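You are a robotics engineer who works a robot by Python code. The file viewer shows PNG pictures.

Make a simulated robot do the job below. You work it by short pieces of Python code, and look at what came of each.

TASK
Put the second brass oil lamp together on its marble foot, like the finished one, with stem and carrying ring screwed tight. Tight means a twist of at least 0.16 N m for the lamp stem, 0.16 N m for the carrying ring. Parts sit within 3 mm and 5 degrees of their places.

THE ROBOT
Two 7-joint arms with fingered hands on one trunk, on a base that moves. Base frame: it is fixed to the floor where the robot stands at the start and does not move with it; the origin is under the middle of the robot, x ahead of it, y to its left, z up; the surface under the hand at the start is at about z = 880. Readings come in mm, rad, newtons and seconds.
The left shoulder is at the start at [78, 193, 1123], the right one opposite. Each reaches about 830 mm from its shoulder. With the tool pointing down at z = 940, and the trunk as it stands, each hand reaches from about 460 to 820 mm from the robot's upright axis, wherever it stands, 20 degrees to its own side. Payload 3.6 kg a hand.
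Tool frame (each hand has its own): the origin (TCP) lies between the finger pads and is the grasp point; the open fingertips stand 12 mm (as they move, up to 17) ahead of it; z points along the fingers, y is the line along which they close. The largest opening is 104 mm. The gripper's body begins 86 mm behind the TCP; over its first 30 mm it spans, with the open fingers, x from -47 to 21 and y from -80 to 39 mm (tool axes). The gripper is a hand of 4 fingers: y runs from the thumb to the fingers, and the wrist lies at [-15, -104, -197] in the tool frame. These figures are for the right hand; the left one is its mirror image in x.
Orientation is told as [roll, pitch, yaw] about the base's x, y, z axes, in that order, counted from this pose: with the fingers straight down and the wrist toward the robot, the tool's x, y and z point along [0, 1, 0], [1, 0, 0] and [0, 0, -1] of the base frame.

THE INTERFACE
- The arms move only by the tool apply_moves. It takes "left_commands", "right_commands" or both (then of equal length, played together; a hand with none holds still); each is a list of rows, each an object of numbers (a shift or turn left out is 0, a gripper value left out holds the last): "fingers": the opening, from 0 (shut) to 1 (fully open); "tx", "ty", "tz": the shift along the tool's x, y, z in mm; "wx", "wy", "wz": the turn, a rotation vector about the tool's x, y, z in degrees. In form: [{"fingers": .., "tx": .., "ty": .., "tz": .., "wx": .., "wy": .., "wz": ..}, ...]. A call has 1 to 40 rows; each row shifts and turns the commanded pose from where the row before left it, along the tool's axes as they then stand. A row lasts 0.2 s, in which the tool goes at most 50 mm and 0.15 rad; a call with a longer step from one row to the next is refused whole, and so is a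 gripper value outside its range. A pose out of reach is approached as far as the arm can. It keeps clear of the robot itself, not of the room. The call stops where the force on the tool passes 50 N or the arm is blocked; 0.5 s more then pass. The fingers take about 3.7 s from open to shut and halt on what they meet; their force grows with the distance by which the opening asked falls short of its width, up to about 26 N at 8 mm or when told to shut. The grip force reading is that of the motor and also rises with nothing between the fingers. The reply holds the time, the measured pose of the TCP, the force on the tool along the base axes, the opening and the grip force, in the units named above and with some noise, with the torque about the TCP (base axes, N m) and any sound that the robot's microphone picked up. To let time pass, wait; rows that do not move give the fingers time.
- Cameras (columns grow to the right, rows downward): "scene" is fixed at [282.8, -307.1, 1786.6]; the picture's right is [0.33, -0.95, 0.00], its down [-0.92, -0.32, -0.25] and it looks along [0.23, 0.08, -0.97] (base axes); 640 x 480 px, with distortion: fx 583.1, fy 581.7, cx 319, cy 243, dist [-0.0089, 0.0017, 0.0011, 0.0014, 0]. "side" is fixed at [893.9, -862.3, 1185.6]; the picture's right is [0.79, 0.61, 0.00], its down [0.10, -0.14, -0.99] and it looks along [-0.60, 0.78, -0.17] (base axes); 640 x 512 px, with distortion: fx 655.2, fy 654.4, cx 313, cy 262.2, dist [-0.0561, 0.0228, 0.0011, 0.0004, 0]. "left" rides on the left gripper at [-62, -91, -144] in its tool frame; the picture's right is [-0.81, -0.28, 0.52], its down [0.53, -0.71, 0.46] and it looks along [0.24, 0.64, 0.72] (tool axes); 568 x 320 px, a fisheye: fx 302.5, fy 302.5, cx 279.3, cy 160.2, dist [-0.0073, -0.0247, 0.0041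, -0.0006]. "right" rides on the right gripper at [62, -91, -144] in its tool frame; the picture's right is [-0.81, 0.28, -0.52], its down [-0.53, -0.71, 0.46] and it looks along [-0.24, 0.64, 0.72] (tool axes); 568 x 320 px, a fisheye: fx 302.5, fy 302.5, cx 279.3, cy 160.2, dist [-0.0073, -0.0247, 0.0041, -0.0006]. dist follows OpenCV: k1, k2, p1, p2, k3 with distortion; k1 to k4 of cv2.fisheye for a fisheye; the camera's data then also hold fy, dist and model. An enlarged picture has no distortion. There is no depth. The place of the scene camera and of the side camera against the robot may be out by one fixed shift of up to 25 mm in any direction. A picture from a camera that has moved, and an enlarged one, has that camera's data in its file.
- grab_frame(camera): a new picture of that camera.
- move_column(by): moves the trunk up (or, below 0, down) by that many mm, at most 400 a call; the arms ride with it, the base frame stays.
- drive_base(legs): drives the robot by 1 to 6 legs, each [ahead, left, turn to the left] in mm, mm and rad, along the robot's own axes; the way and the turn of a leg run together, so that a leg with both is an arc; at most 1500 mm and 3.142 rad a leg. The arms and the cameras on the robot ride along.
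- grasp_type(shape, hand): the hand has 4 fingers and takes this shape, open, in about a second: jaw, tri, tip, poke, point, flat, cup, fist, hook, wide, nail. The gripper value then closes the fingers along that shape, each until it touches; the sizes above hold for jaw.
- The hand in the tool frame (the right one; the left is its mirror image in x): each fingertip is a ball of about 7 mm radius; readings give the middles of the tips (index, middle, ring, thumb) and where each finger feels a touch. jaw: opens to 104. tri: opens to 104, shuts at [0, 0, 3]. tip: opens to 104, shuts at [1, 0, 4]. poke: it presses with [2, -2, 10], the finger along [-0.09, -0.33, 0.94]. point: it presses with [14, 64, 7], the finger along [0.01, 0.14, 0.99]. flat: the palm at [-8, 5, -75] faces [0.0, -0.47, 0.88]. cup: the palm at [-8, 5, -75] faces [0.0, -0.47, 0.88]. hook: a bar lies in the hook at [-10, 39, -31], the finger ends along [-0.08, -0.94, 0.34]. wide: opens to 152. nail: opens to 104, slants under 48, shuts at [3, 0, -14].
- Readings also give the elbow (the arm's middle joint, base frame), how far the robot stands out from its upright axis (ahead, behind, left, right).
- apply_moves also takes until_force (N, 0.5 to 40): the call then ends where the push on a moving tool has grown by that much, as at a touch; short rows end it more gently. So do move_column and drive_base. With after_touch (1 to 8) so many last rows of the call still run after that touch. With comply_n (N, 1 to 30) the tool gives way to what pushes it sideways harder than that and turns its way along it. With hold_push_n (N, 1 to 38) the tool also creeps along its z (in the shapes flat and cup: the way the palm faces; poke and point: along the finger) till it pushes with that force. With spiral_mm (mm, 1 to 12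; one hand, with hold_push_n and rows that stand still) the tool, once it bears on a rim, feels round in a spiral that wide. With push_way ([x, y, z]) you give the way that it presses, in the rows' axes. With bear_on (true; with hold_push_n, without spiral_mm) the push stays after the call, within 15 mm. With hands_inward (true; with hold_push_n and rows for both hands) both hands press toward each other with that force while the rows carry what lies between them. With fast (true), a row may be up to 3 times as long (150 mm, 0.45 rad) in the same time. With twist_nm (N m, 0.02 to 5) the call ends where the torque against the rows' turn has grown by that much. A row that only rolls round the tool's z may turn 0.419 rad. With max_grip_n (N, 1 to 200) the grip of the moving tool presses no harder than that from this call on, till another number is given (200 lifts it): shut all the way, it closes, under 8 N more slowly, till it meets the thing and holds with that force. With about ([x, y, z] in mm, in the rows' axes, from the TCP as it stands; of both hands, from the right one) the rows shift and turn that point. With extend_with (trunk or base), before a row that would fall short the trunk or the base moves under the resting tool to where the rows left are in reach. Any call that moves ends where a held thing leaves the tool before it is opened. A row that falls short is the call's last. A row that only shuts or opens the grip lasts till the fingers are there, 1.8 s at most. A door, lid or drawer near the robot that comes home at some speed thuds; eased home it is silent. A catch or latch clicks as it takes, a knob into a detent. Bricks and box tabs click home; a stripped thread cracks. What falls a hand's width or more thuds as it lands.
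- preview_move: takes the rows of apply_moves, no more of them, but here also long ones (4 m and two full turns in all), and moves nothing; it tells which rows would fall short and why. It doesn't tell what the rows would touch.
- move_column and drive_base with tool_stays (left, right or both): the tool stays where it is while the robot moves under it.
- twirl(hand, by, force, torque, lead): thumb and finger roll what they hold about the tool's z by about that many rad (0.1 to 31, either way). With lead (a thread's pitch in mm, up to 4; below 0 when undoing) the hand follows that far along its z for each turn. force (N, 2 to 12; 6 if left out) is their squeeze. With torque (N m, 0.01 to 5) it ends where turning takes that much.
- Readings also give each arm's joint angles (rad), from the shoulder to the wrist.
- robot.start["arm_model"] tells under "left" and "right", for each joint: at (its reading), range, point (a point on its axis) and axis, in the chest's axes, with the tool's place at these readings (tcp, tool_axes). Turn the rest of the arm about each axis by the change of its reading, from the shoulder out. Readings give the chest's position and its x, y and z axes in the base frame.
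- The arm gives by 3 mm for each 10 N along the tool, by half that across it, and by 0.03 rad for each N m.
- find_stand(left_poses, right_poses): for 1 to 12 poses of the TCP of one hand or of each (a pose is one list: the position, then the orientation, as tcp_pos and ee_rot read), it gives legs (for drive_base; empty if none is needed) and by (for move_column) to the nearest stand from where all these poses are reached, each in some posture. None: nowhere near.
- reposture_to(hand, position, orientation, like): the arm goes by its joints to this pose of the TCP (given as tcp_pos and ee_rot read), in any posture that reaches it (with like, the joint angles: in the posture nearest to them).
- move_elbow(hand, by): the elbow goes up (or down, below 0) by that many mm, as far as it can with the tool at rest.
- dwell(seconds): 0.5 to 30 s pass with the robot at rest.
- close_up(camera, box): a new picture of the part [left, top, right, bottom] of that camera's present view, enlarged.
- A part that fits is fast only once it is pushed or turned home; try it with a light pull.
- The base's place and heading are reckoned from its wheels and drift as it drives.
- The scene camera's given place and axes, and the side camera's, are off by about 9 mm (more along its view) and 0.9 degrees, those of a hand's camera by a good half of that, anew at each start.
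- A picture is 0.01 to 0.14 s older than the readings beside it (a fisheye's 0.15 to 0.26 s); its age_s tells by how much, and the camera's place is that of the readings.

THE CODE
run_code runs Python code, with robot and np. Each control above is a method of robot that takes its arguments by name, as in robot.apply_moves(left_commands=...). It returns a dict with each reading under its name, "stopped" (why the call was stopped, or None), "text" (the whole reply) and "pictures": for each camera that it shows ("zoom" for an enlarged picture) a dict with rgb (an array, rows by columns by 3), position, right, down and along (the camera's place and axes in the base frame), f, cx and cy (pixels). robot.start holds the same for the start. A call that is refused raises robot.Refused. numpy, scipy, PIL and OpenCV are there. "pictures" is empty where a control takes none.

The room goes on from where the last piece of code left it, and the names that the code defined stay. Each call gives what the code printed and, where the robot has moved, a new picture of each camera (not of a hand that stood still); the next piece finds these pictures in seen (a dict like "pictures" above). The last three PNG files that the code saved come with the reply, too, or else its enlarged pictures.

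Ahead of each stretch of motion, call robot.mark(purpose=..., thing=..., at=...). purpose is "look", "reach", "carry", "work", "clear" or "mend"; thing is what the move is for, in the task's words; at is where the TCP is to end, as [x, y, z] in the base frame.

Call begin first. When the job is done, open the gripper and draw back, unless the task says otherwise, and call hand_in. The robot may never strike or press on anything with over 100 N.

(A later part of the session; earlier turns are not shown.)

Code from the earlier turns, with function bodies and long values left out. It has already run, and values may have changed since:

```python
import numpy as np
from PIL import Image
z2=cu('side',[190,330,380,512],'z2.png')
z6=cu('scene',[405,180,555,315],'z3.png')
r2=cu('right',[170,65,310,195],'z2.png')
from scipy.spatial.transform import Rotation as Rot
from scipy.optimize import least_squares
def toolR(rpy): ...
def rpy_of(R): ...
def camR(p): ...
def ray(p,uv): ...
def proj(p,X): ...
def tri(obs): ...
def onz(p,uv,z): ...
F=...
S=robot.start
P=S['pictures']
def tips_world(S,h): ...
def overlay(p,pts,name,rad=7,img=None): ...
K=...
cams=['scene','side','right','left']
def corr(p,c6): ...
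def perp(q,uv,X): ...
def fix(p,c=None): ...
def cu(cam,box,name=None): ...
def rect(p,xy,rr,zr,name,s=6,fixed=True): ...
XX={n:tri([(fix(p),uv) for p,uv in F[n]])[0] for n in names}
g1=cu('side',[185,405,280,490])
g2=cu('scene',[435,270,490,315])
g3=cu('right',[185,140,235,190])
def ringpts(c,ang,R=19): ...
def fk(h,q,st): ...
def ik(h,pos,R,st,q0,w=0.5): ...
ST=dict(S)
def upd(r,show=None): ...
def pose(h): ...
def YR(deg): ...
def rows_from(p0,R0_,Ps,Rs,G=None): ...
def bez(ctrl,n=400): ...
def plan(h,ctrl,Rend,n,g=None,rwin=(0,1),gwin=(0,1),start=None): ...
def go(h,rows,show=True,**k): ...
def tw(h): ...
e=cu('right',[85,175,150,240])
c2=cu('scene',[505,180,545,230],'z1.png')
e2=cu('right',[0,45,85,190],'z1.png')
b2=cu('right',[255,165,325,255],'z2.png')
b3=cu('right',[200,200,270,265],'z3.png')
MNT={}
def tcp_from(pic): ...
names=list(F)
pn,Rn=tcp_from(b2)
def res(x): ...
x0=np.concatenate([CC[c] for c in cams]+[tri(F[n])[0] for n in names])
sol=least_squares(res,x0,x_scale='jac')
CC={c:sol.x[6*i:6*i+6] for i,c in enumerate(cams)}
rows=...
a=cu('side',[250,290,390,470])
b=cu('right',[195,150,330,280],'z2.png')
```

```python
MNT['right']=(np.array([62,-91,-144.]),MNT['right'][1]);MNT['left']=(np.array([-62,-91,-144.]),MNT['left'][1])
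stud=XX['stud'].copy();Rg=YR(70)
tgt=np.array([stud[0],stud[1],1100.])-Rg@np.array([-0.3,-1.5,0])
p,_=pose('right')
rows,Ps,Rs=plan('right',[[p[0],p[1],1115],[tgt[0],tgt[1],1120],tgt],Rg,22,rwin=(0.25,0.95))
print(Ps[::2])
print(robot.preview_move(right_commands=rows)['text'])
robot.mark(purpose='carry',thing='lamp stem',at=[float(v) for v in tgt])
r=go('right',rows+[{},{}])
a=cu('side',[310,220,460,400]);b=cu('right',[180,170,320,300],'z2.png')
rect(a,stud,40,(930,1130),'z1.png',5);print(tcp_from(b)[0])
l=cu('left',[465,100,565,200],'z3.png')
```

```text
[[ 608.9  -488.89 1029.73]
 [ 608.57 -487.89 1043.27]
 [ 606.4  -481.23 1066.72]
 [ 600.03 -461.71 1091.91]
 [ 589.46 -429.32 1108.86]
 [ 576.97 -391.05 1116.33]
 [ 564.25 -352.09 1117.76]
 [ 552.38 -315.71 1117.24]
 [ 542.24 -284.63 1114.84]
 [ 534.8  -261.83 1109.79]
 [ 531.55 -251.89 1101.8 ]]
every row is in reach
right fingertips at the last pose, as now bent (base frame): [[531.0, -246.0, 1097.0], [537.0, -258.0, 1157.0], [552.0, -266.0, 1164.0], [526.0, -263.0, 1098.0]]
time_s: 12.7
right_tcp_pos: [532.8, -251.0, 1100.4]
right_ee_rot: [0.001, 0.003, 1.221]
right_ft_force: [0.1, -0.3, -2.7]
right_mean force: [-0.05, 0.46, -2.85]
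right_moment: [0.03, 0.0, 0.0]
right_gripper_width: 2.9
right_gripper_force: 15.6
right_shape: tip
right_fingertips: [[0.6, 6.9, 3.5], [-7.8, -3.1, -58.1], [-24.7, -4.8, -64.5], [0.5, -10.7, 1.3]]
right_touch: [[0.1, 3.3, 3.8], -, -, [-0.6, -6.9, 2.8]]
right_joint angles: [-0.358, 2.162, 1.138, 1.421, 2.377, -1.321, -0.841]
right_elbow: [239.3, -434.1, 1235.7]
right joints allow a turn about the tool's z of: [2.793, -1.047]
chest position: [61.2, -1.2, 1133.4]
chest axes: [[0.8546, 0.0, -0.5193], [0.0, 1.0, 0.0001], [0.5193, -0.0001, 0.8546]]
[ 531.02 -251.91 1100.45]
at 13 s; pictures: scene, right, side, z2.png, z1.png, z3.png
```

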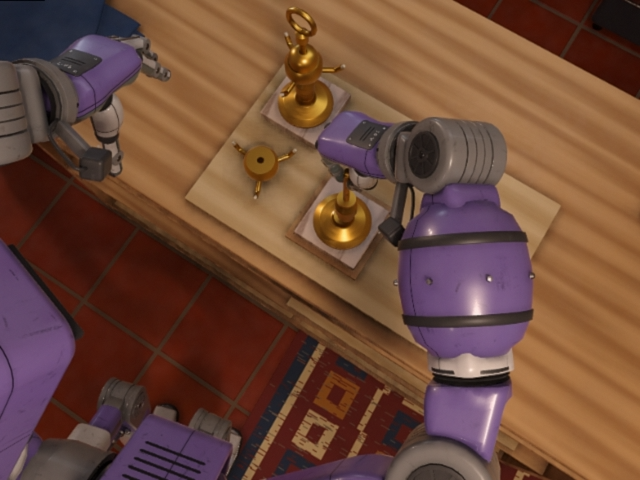

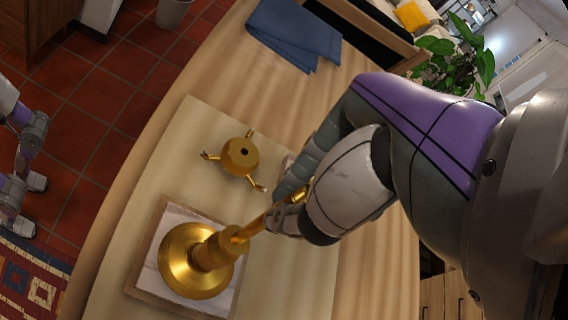

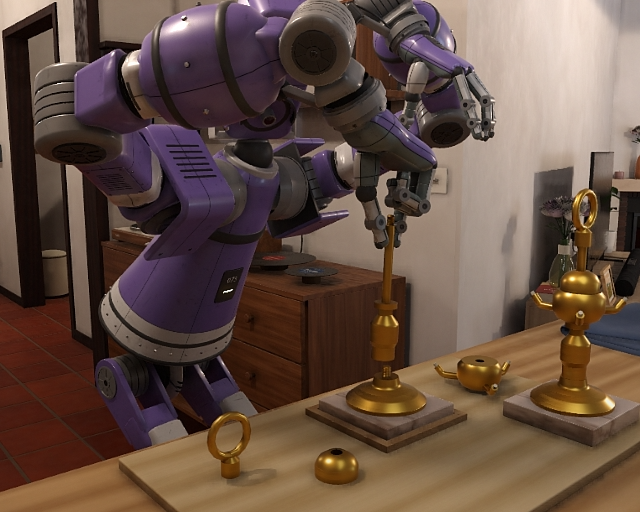

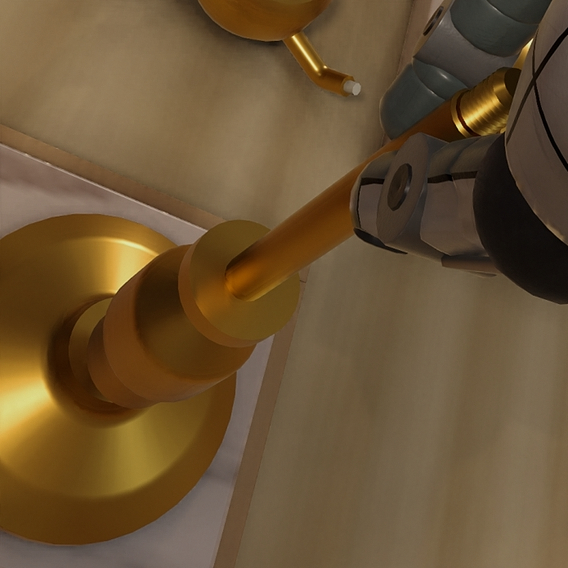

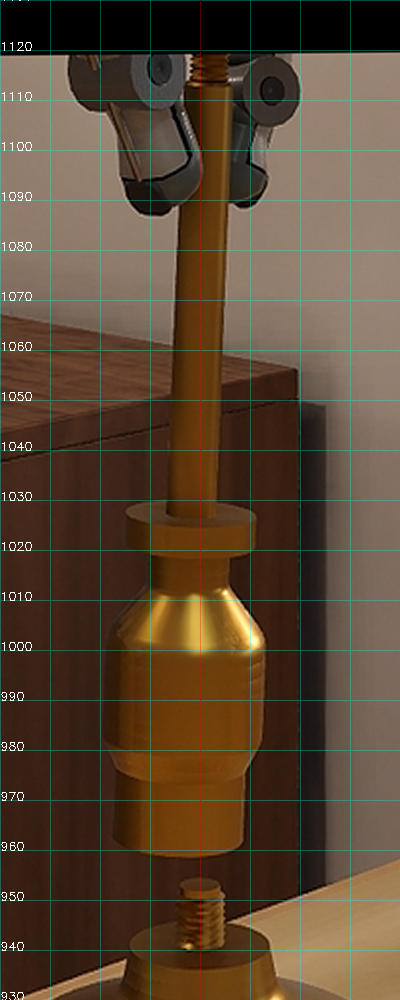

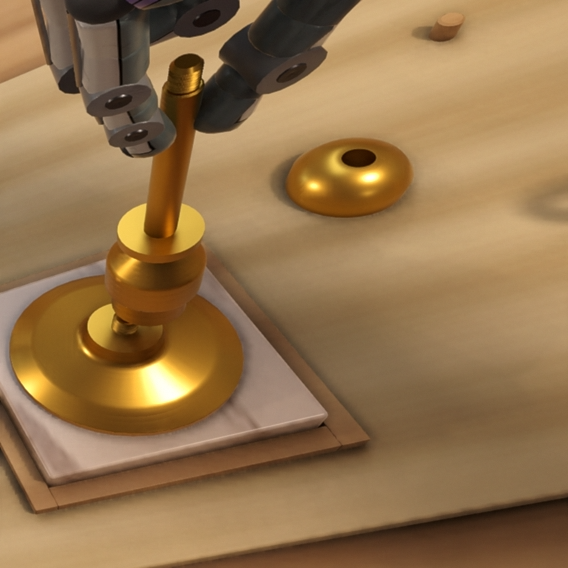

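```python
a=cu('side',[300,205,470,400]);c=cu('scene',[305,160,385,240]);l=cu('left',[475,108,525,175]);b=cu('right',[180,170,320,300])
ims=[rect(q,stud,30,(920,1135),None,5) for q in (a,c,l,b)]
Image.fromarray(np.hstack(ims)).save('z1.png')
def edir(p,xy):
    q=fix(p);d=np.array([xy[0]-q['position'][0],xy[1]-q['position'][1]]);d/=np.linalg.norm(d);return np.array([d[1],-d[0]])
for q in (a,c,l,b): print(edir(q,stud))
```

```text
[0.86 0.51]
[ 0.22 -0.98]
[-0.76 -0.65]
[ 0.61 -0.79]
at 13 s; pictures: z1.png
```

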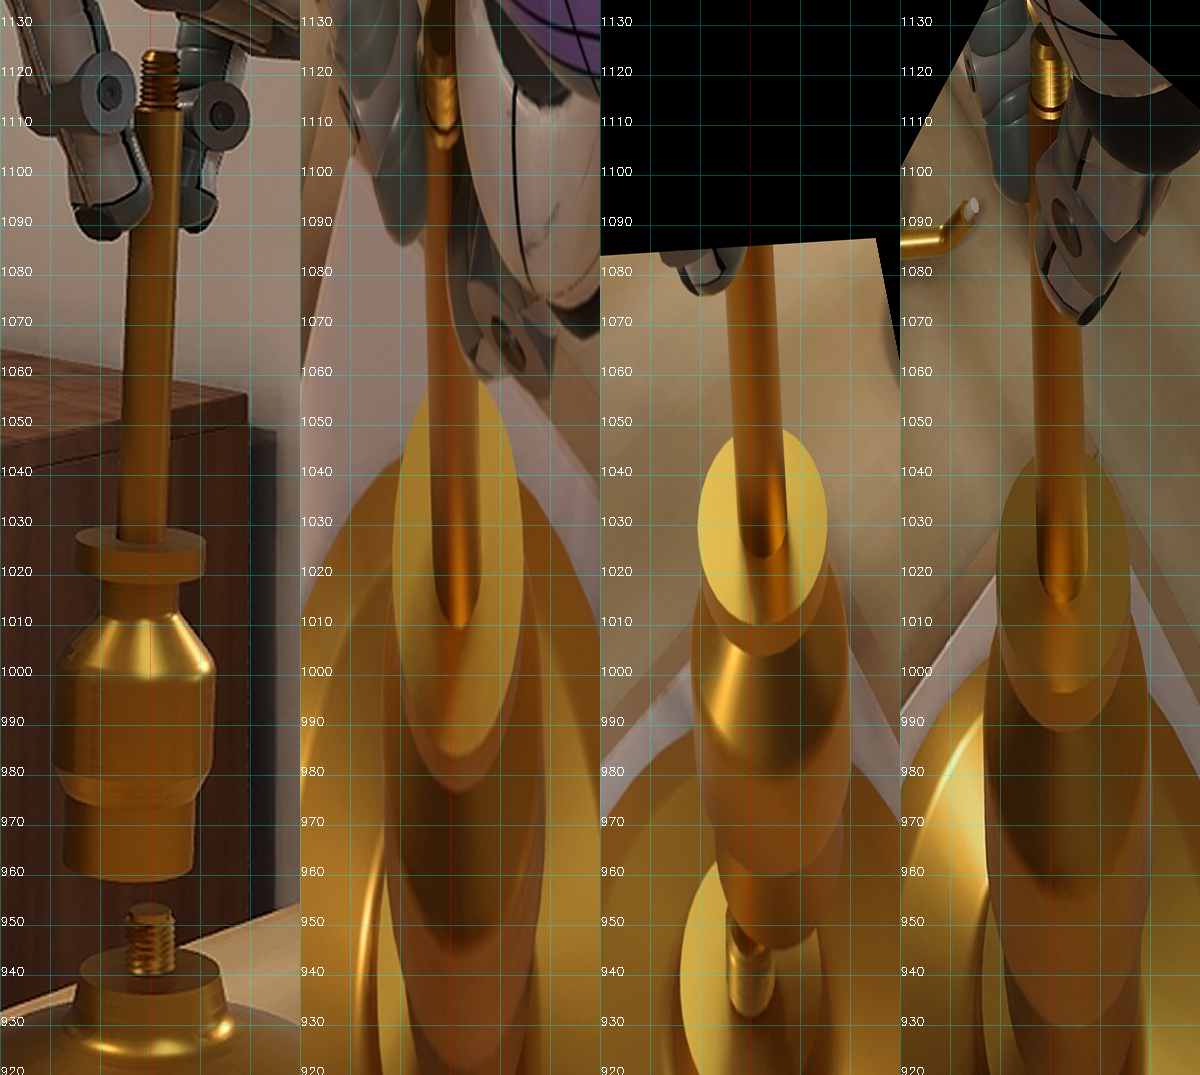

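```python
def shift_rows(h,d,n,R=None):
    R=pose(h)[1] if R is None else R
    u=np.arange(0,n+1)/n;s=np.diff(u*u*(3-2*u));t=R.T@np.array(d,float)
    return [dict(tx=float(t[0]*k),ty=float(t[1]*k),tz=float(t[2]*k)) for k in s]
robot.mark(purpose='carry',thing='lamp stem',at=[534.,-246.,1088.])
r=go('right',shift_rows('right',[2.5,5.2,-6.5],5)+[{},{}])
def views(zr=(920,1135),s=5,rr=30,xy=None,cs=('side','scene','left','right'),name='z1.png'):
    xy=stud if xy is None else xy; ims=[];out={}
    for c_ in cs:
        g=robot.grab_frame(camera=c_)['pictures'][c_];g['cam']=c_
        e_=edir(g,xy);pts=[[xy[0]+k*rr*e_[0],xy[1]+k*rr*e_[1],z] for k in(-1,1) for z in zr]
        uv=proj(fix(g),pts);H,W=g['rgb'].shape[:2]
        lo=np.clip(uv.min(0)-2,0,[W-20,H-20]);hi=np.clip(uv.max(0)+2,lo+12,[W-1,H-1])
        q=cu(c_,[*lo,*hi]);out[c_]=q;ims.append(rect(q,xy,rr,zr,None,s));print(c_,e_)
    Image.fromarray(np.hstack(ims)).save(name);return out
V=views((920,1035),8,22);print(tcp_from(V['right'])[0])
```

```text
time_s: 14.1
right_tcp_pos: [533.4, -246.5, 1095.1]
right_ee_rot: [0.001, 0.003, 1.221]
right_ft_force: [-0.6, 1.2, -2.8]
right_mean force: [0.36, -0.34, -2.59]
right_moment: [0.02, 0.0, 0.0]
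right_gripper_width: 2.9
right_gripper_force: 16.1
right_shape: tip
right_fingertips: [[0.6, 6.9, 3.5], [-7.8, -3.1, -58.1], [-24.7, -4.8, -64.5], [0.5, -10.7, 1.3]]
right_touch: [[-0.3, 2.8, 3.7], -, -, [-0.2, -6.7, 2.9]]
right_joint angles: [-0.367, 2.166, 1.134, 1.436, 2.374, -1.297, -0.836]
right_elbow: [238.9, -436.9, 1236.3]
right joints allow a turn about the tool's z of: [2.618, -1.047]
chest position: [61.2, -1.2, 1133.4]
chest axes: [[0.8546, 0.0, -0.5193], [0.0, 1.0, 0.0001], [0.5193, 0.0, 0.8546]]
side [0.86 0.51]
scene [ 0.22 -0.98]
left [-0.76 -0.65]
right [ 0.59 -0.81]
[ 532.31 -245.66 1093.91]
at 14 s; pictures: scene, right, side, z1.png
```

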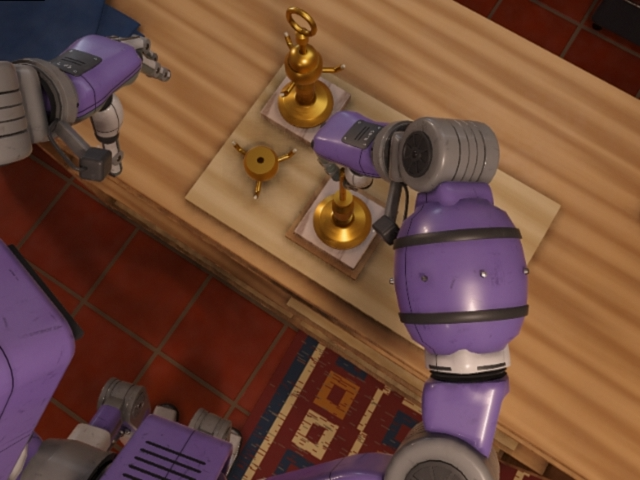

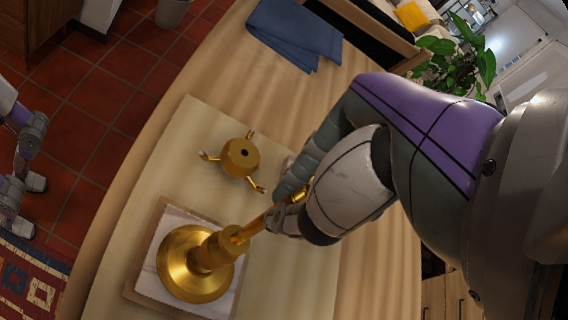

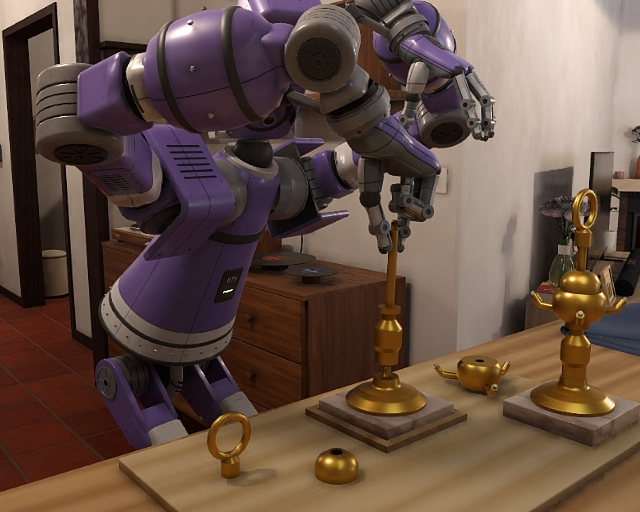

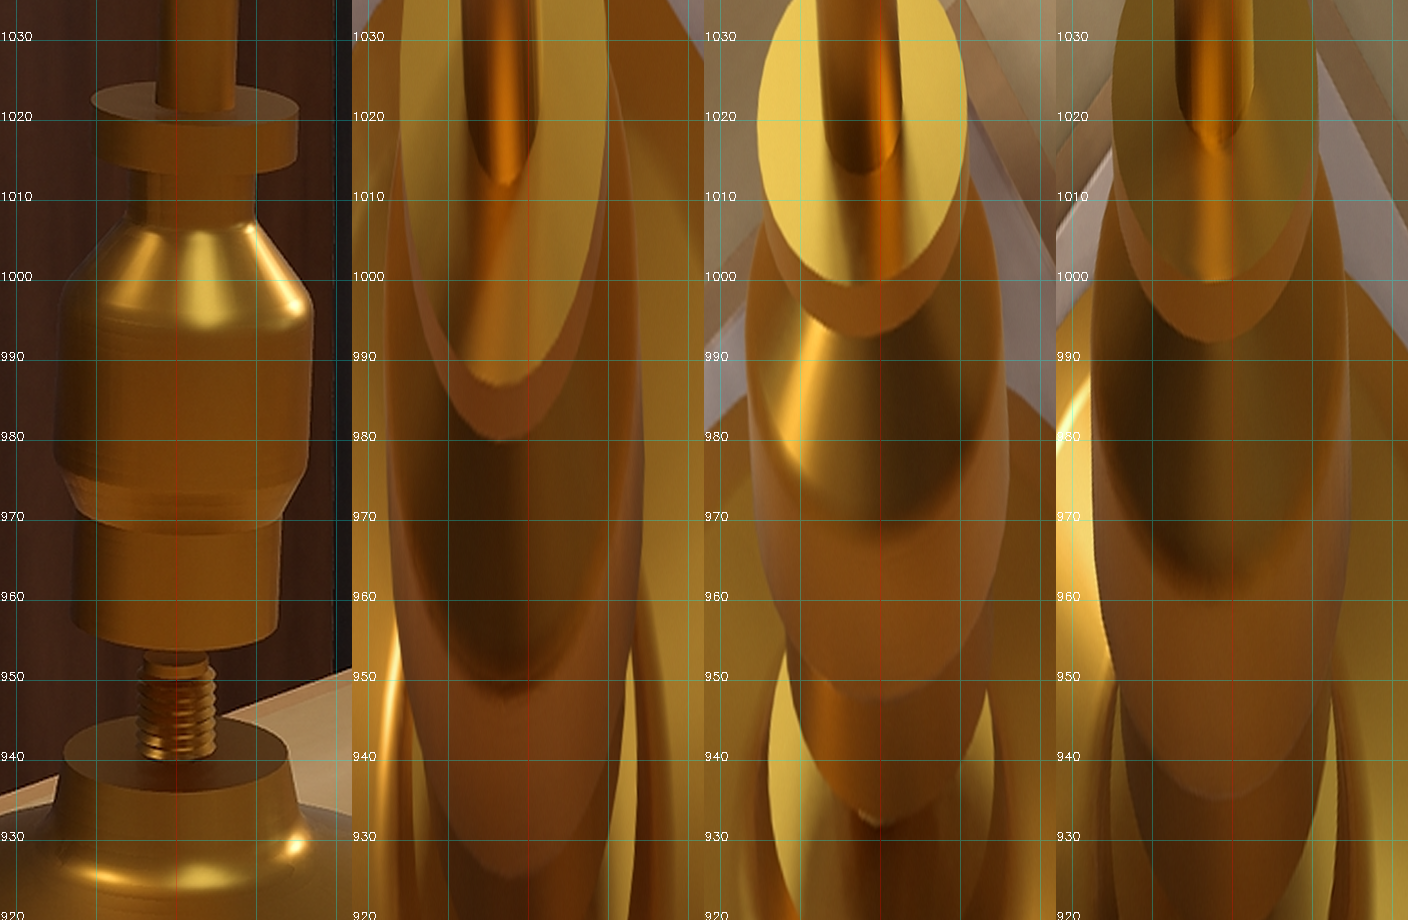

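```python
r=go('right',[dict(tz=2)]*2+[dict(tz=1.2)]*9,until_force=3)
V=views((920,1135),5,22);print(tcp_from(V['right'])[0])
```

```text
time_s: 16.3
right_tcp_pos: [532.0, -249.9, 1085.3]
right_ee_rot: [0.001, 0.003, 1.221]
right_ft_force: [-1.4, -2.5, -1.9]
right_moment: [0.02, -0.04, 0.02]
right_gripper_width: 1.6
right_gripper_force: 16.3
right_shape: tip
right_fingertips: [[1.8, 5.0, 4.6], [-7.8, -3.1, -58.1], [-24.7, -4.8, -64.5], [1.4, -12.9, 2.9]]
right_touch: [[0.6, 1.9, 3.8], -, -, [-0.2, -8.3, 3.5]]
right_joint angles: [-0.377, 2.154, 1.127, 1.45, 2.367, -1.279, -0.843]
right_elbow: [239.6, -439.2, 1229.5]
right joints allow a turn about the tool's z of: [2.793, -1.047]
chest position: [60.9, -1.5, 1133.4]
chest axes: [[0.8547, 0.0002, -0.5191], [0.0, 1.0, 0.0004], [0.5191, -0.0003, 0.8547]]
stopped in row 8 (right hand): the force on the tool changed by as much as was asked; the commanded pose now lies on the row's line, as far along as the tool got
side [0.86 0.51]
scene [ 0.22 -0.98]
left [-0.76 -0.65]
right [ 0.6 -0.8]
[ 532.41 -247.67 1083.89]
at 16 s; pictures: scene, right, side, z1.png
```

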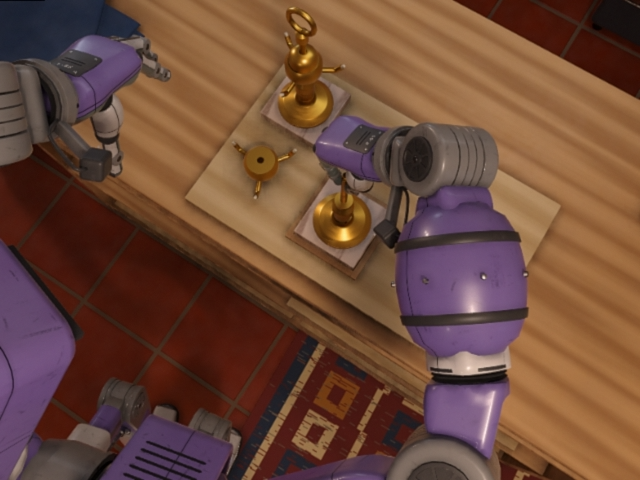

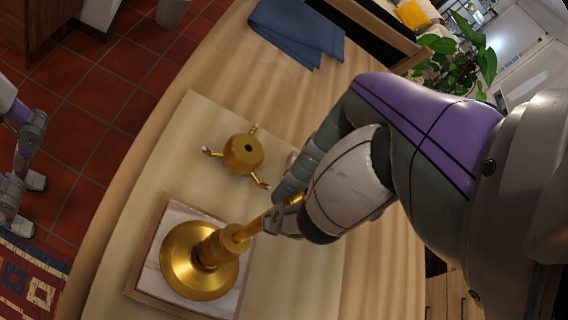

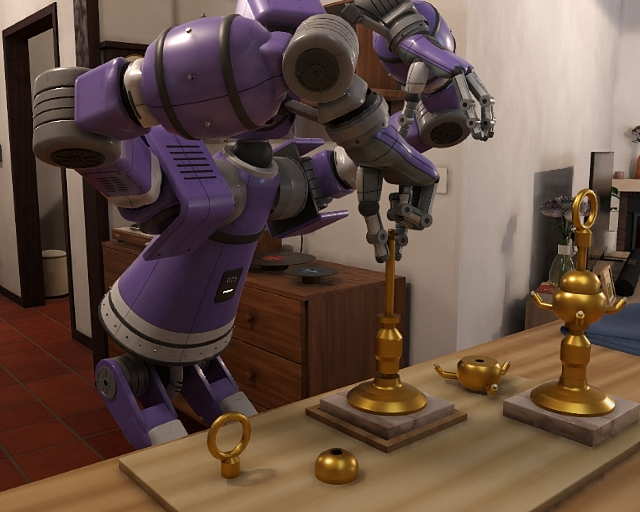

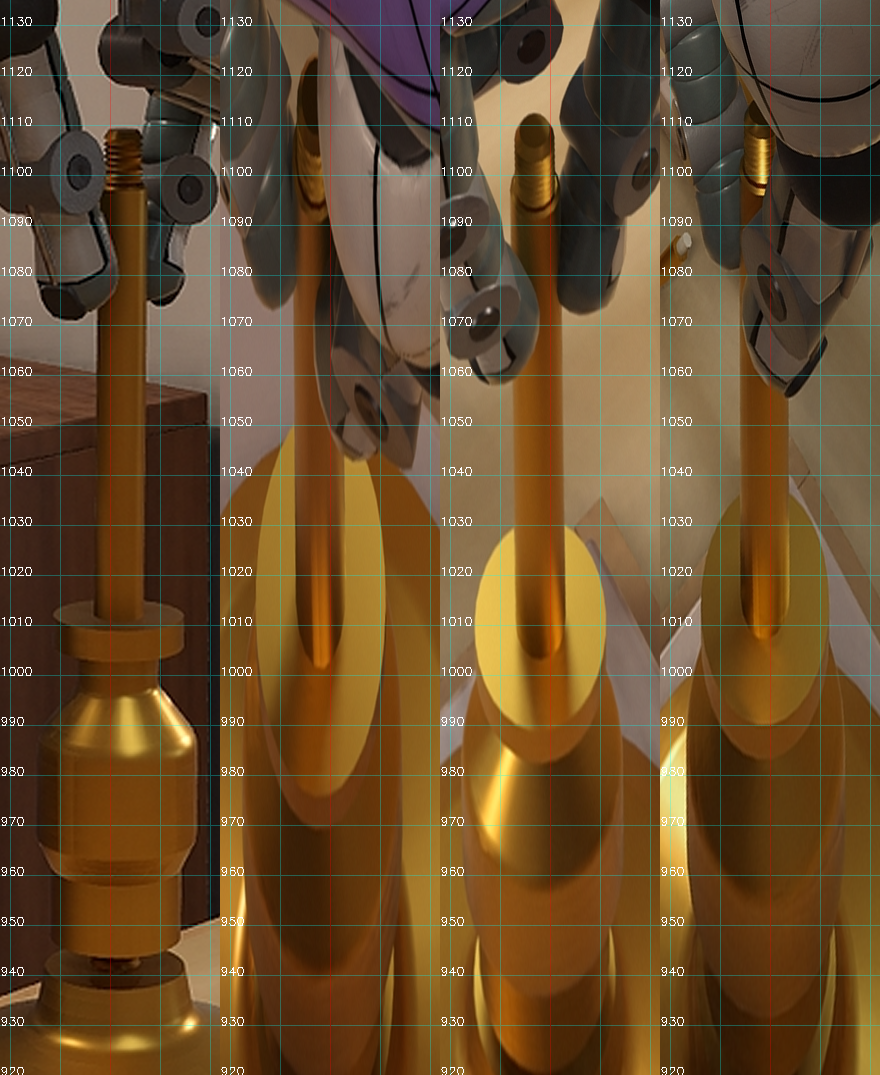

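```python
robot.mark(purpose='work',thing='lamp stem',at=[532.,-250.,1078.])
r=go('right',shift_rows('right',[-1.3,-3.8,-1.0],3)+[{},{},{}])
V=views((920,1135),5,22);print(tcp_from(V['right'])[0])
```

```text
time_s: 17.6
right_tcp_pos: [531.0, -250.9, 1084.1]
right_ee_rot: [0.001, 0.003, 1.221]
right_ft_force: [-1.5, -1.1, -3.0]
right_mean force: [-1.17, -1.45, -2.41]
right_moment: [0.05, -0.01, 0.02]
right_gripper_width: 1.6
right_gripper_force: 16.3
right_shape: tip
right_fingertips: [[0.8, 5.8, 3.8], [-7.8, -3.1, -58.1], [-24.7, -4.8, -64.5], [0.9, -11.9, 2.9]]
right_touch: [[0.1, 1.7, 3.4], -, -, [0.1, -7.5, 3.0]]
right_joint angles: [-0.377, 2.147, 1.126, 1.452, 2.367, -1.283, -0.848]
right_elbow: [237.2, -437.7, 1226.8]
right joints allow a turn about the tool's z of: [2.793, -1.047]
chest position: [61.0, -1.3, 1133.4]
chest axes: [[0.8546, 0.0001, -0.5192], [0.0, 1.0, 0.0002], [0.5192, -0.0002, 0.8546]]
side [0.86 0.51]
scene [ 0.22 -0.98]
left [-0.76 -0.65]
right [ 0.6 -0.8]
[ 530.09 -250.44 1083.19]
at 18 s; pictures: scene, side, z1.png
```

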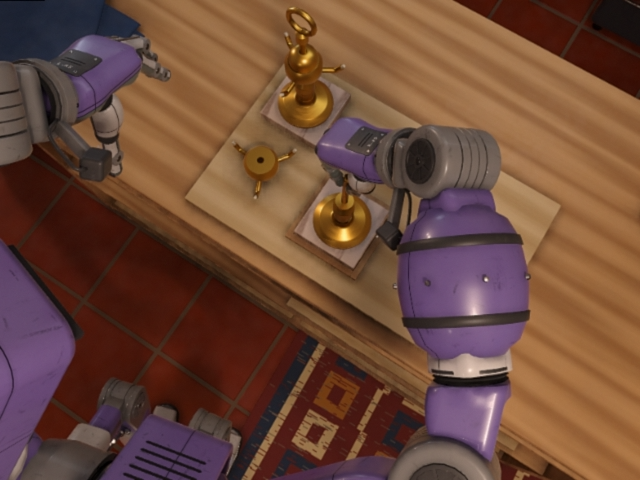

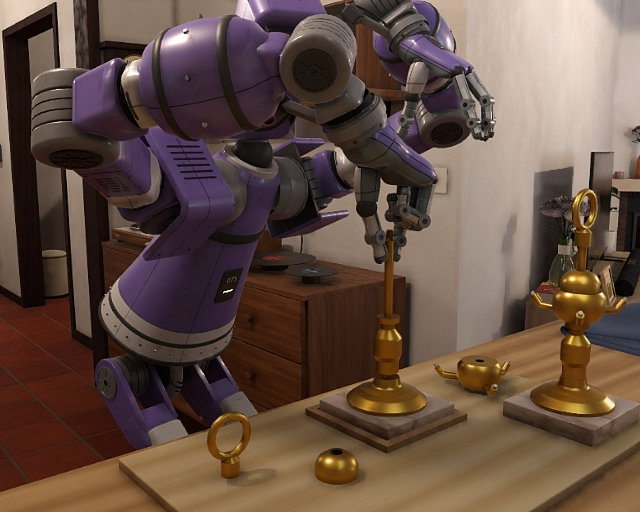

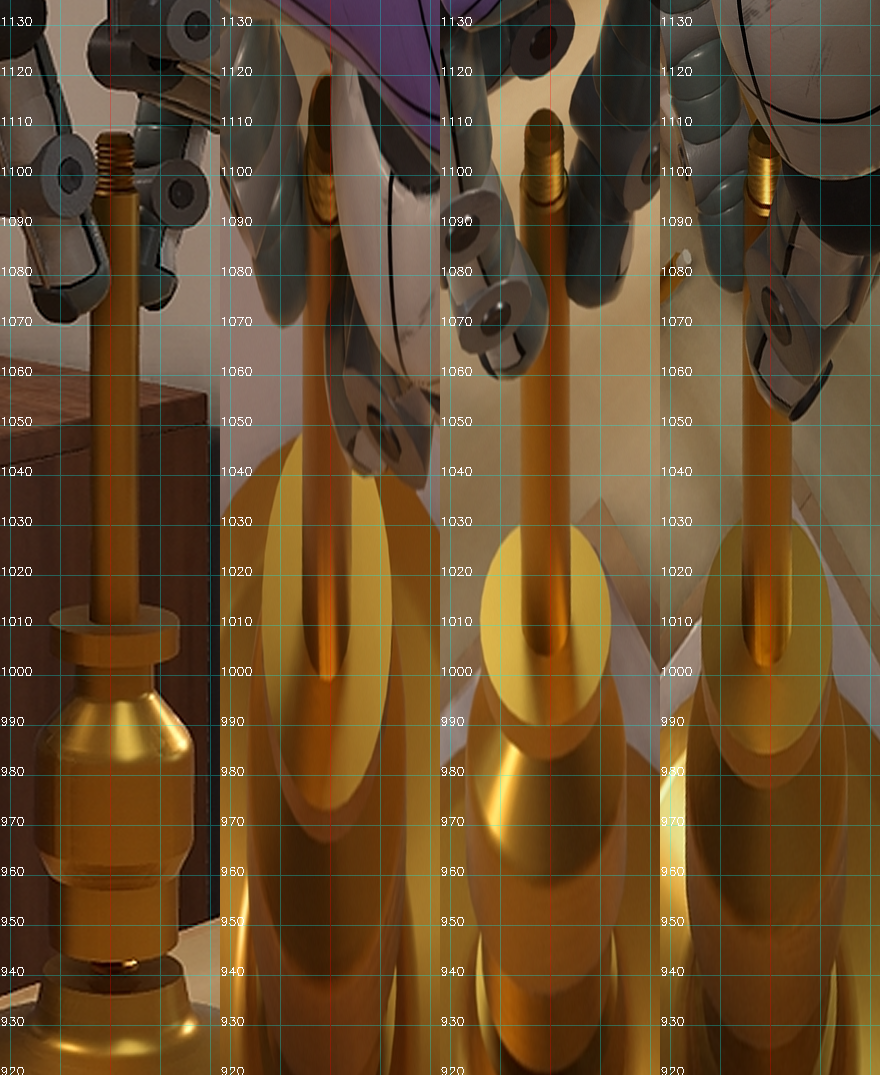

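```python
rows=shift_rows('right',[-0.5,-1.0,-1.2],2)+[dict(tz=0.7)]*6
r=go('right',rows,until_force=4)
V=views((920,1135),5,22);print(tcp_from(V['right'])[0])
```

```text
time_s: 19.2
right_tcp_pos: [530.6, -251.2, 1084.0]
right_ee_rot: [0.001, 0.003, 1.221]
right_ft_force: [-0.7, -0.7, -1.3]
right_moment: [0.07, 0.0, 0.02]
right_gripper_width: 1.6
right_gripper_force: 16.0
right_shape: tip
right_fingertips: [[0.8, 5.8, 3.8], [-7.8, -3.1, -58.1], [-24.7, -4.8, -64.5], [-0.1, -11.8, 3.4]]
right_touch: [[0.3, 1.9, 4.0], -, -, [-0.9, -7.5, 3.3]]
right_joint angles: [-0.375, 2.145, 1.126, 1.454, 2.367, -1.283, -0.848]
right_elbow: [238.7, -440.2, 1228.8]
right joints allow a turn about the tool's z of: [2.793, -1.047]
chest position: [61.1, -1.2, 1133.4]
chest axes: [[0.8546, 0.0001, -0.5192], [0.0, 1.0, 0.0001], [0.5192, -0.0001, 0.8546]]
stopped in row 5 (right hand): the force on the tool changed by as much as was asked; the commanded pose now lies on the row's line, as far along as the tool got
side [0.86 0.51]
scene [ 0.22 -0.98]
left [-0.76 -0.65]
right [ 0.6 -0.8]
[ 529.7  -250.67 1082.98]
at 19 s; pictures: scene, side, z1.png
```

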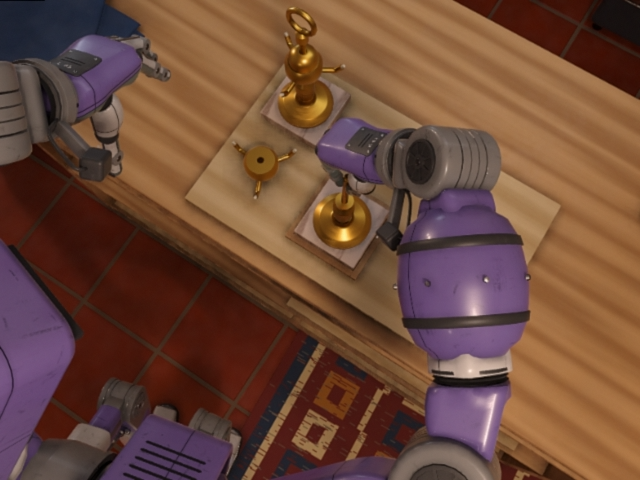

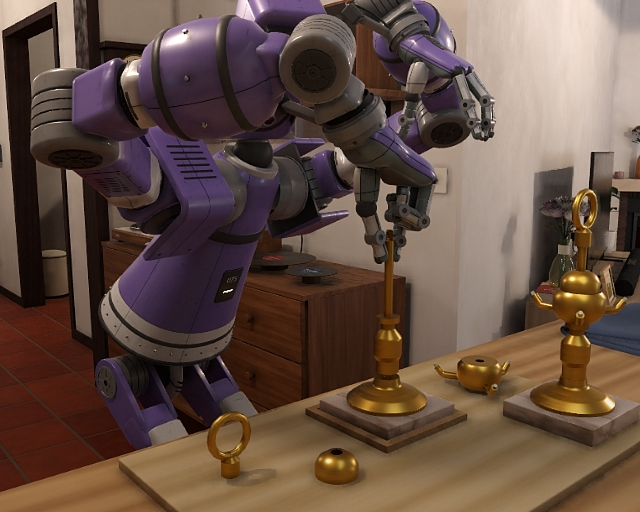

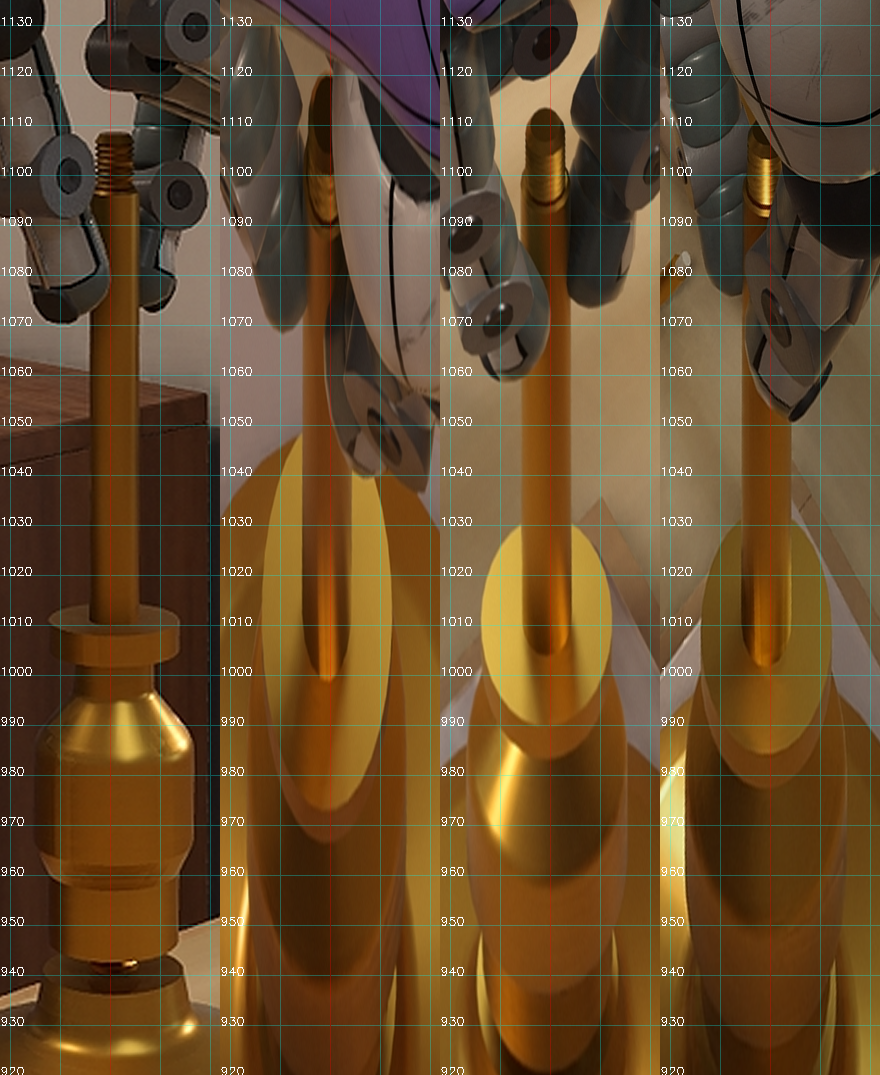

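```python
robot.mark(purpose='work',thing='lamp stem',at=[530.5,-251.,1078.])
r=upd(robot.twirl(hand='right',by=6.3,force=8,torque=0.22,lead=2),'right')
V=views((920,1135),5,22);print(tcp_from(V['right'])[0])
```

```text
time_s: 41.8
right_tcp_pos: [539.6, -249.4, 1086.4]
right_ee_rot: [0.006, -0.002, -1.505]
right_ft_force: [0.1, 1.8, 4.4]
right_mean force: [0.77, 0.9, 2.95]
right_moment: [-0.07, 0.07, 0.01]
right_gripper_width: 18.1
right_gripper_force: 0.0
right_shape: tip
right_fingertips: [[1.2, 14.6, 3.3], [-8.7, -4.2, -46.6], [-25.1, -7.5, -56.2], [-0.2, -15.3, 3.8]]
right_touch: [-, [-9.8, 7.0, -22.9], -, -]
right_joint angles: [-0.351, 2.567, 1.08, 1.557, 1.632, -1.941, 2.251]
right_elbow: [301.4, -341.1, 1285.6]
chest position: [60.8, -0.8, 1133.4]
chest axes: [[0.8547, -0.0001, -0.5191], [0.0, 1.0, -0.0003], [0.5191, 0.0003, 0.8547]]
fingers rolled: 3.979
strokes: 4
stopped: it turns too hard, or the strokes slip, at about 0.03 N m
side [0.86 0.51]
scene [ 0.22 -0.98]
left [-0.76 -0.65]
right [-0.87  0.5 ]
[ 539.98 -248.68 1085.69]
at 42 s; pictures: scene, right, side, z1.png
```

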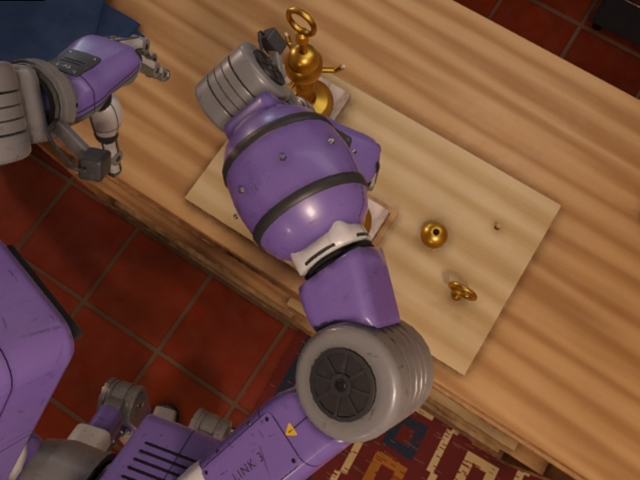

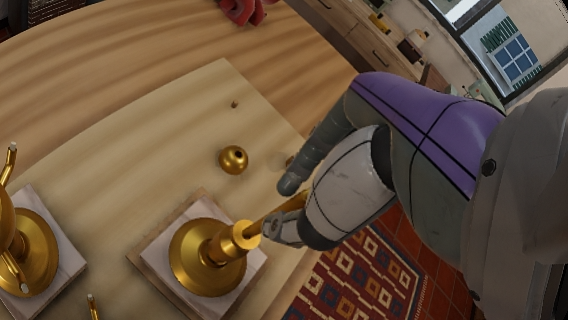

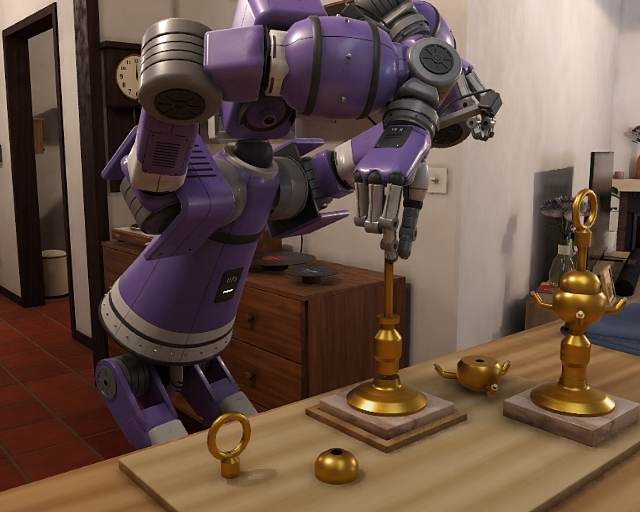

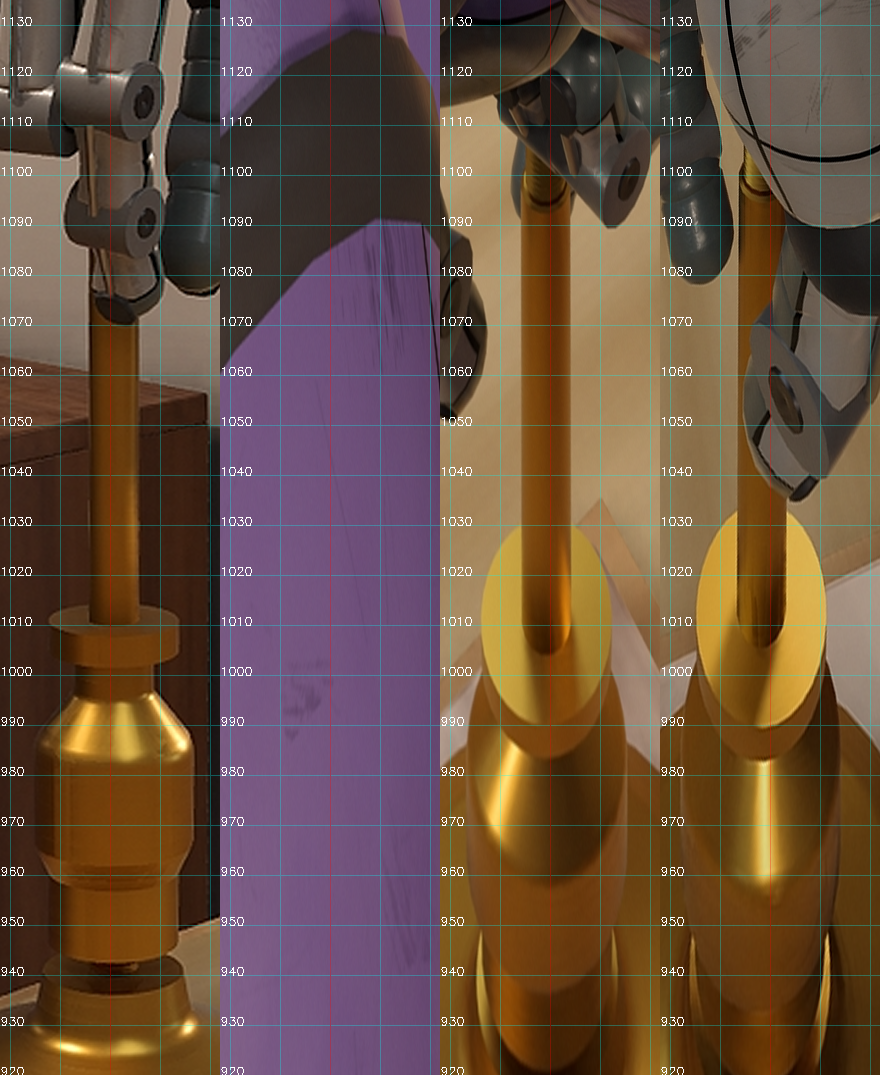

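```python
def TR_(yaw,tilt): return YR(yaw)@Rot.from_euler('y',tilt,degrees=True).as_matrix()
print(TR_(0,32).T@np.array([0,0,1]))
ax=np.array([531.7,-252.3])
q=np.array(ST['right_joint angles'])
for tilt in (30,40):
    q=np.array(ST['right_joint angles'])
    for yaw in range(-150,91,15):
        R=TR_(yaw,tilt);q,e1,e2_=ik('right',np.array([*ax,980]),R,ST,q)
        pts=fk('right',q,ST)[2]
        print(tilt,yaw,q,round(e1,1),round(e2_,3),pts[3].round(),pts[5].round())
a=cu('side',[330,150,450,290],'z1.png');b=cu('right',[215,140,345,270],'z2.png');l=cu('side',[360,345,415,392],'z3.png')
```

```text
[ 0.53  0.   -0.85]
30 -150 [-0.66  2.57  1.09  1.23  1.58 -2.01  3.  ] 90.8 0.319 [ 340. -342. 1209.] [ 598. -214. 1180.]
30 -135 [-0.67  2.57  1.16  1.4   1.47 -2.01  3.  ] 65.7 0.228 [ 341. -341. 1208.] [ 571. -168. 1174.]
30 -120 [-0.7   2.52  1.24  1.62  1.33 -2.01  3.  ] 43.2 0.146 [ 337. -352. 1200.] [ 529. -139. 1165.]
30 -105 [-0.77  2.38  1.34  1.93  1.16 -2.01  3.  ] 15.8 0.056 [ 318. -387. 1179.] [ 463. -139. 1151.]
30 -90 [-0.75  2.29  1.32  2.12  1.04 -1.92  2.91] 0.0 0.0 [ 299. -409. 1178.] [ 420. -148. 1143.]
30 -75 [-0.72  2.16  1.29  2.22  0.93 -1.74  2.67] 0.0 0.0 [ 268. -438. 1174.] [ 397. -180. 1143.]
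30 -60 [-0.7   2.01  1.28  2.27  0.87 -1.52  2.4 ] 0.0 0.0 [ 231. -463. 1165.] [ 383. -218. 1143.]
30 -45 [-0.7   1.88  1.28  2.26  0.88 -1.26  2.1 ] 0.0 0.0 [ 196. -482. 1155.] [ 379. -257. 1143.]
30 -30 [-0.69  1.79  1.27  2.2   1.01 -1.01  1.74] 0.0 0.0 [ 171. -492. 1147.] [ 385. -297. 1143.]
30 -15 [-0.7   1.76  1.28  2.08  1.28 -0.83  1.28] 0.0 0.0 [ 162. -495. 1143.] [ 402. -333. 1143.]
30 0 [-0.74  1.78  1.32  1.93  1.66 -0.76  0.73] 0.0 0.0 [ 168. -493. 1142.] [ 427. -364. 1143.]
30 15 [-0.83  1.84  1.4   1.76  2.01 -0.85  0.22] 0.0 0.0 [ 188. -486. 1140.] [ 460. -387. 1143.]
30 30 [-0.9   1.94  1.47  1.56  2.23 -1.03 -0.16] 0.0 0.0 [ 217. -474. 1138.] [ 497. -401. 1143.]
30 45 [-0.95  2.07  1.52  1.35  2.35 -1.26 -0.45] 0.0 0.0 [ 252. -454. 1135.] [ 537. -405. 1143.]
30 60 [-0.97  2.21  1.54  1.12  2.4  -1.5  -0.69] 0.0 0.0 [ 288. -426. 1134.] [ 576. -399. 1143.]
30 75 [-0.97  2.38  1.54  0.89  2.4  -1.74 -0.93] 0.0 0.0 [ 323. -388. 1135.] [ 612. -382. 1143.]
30 90 [-0.97  2.56  1.52  0.63  2.35 -1.97 -1.19] 0.0 0.0 [ 354. -340. 1136.] [ 643. -357. 1143.]
40 -150 [-0.69  2.57  1.14  1.24  1.41 -2.01  3.  ] 111.7 0.382 [ 343. -341. 1201.] [ 598. -207. 1171.]
40 -135 [-0.71  2.57  1.2   1.41  1.3  -2.01  3.  ] 87.3 0.292 [ 344. -341. 1198.] [ 570. -163. 1164.]
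40 -120 [-0.78  2.45  1.33  1.7   1.11 -2.01  3.  ] 63.6 0.212 [ 330. -371. 1178.] [ 514. -149. 1152.]
40 -105 [-0.89  2.3   1.44  2.03  0.92 -2.01  3.  ] 31.3 0.111 [ 306. -407. 1151.] [ 443. -152. 1134.]
40 -90 [-0.89  2.25  1.41  2.22  0.82 -1.98  3.  ] 0.0 0.0 [ 294. -419. 1148.] [ 393. -148. 1122.]
40 -75 [-0.87  2.08  1.39  2.32  0.72 -1.74  2.77] 0.0 0.0 [ 255. -451. 1146.] [ 371. -187. 1122.]
40 -60 [-0.85  1.91  1.37  2.36  0.67 -1.45  2.51] 0.0 0.0 [ 209. -478. 1140.] [ 360. -231. 1122.]
40 -45 [-0.85  1.77  1.37  2.32  0.73 -1.12  2.2 ] 0.0 0.0 [ 169. -493. 1134.] [ 360. -276. 1121.]
40 -30 [-0.84  1.7   1.36  2.22  0.94 -0.83  1.8 ] 0.0 0.0 [ 145. -499. 1130.] [ 372. -320. 1121.]
40 -15 [-0.84  1.69  1.37  2.07  1.36 -0.65  1.23] 0.0 0.0 [ 142. -500. 1129.] [ 395. -359. 1121.]
40 0 [-0.91  1.74  1.44  1.88  1.88 -0.67  0.57] 0.0 0.0 [ 158. -496. 1128.] [ 427. -391. 1121.]
40 15 [-1.    1.83  1.53  1.67  2.22 -0.85  0.09] 0.0 0.0 [ 187. -487. 1125.] [ 467. -413. 1121.]
40 30 [-1.04  1.96  1.59  1.44  2.38 -1.11 -0.22] 0.0 0.0 [ 225. -470. 1121.] [ 510. -424. 1122.]
40 45 [-1.06  2.13  1.62  1.19  2.44 -1.38 -0.46] 0.0 0.0 [ 267. -443. 1119.] [ 556. -424. 1122.]
40 60 [-1.05  2.31  1.62  0.9   2.45 -1.66 -0.68] 0.0 0.0 [ 310. -404. 1119.] [ 599. -412. 1122.]
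40 75 [-1.03  2.54  1.59  0.55  2.41 -1.96 -0.94] 0.0 0.0 [ 352. -345. 1121.] [ 638. -389. 1122.]
40 90 [-0.96  2.57  1.38  0.62  2.5  -2.01 -1.12] 19.1 0.042 [ 355. -339. 1135.] [ 644. -357. 1126.]
at 42 s; pictures: z1.png, z2.png, z3.png
```

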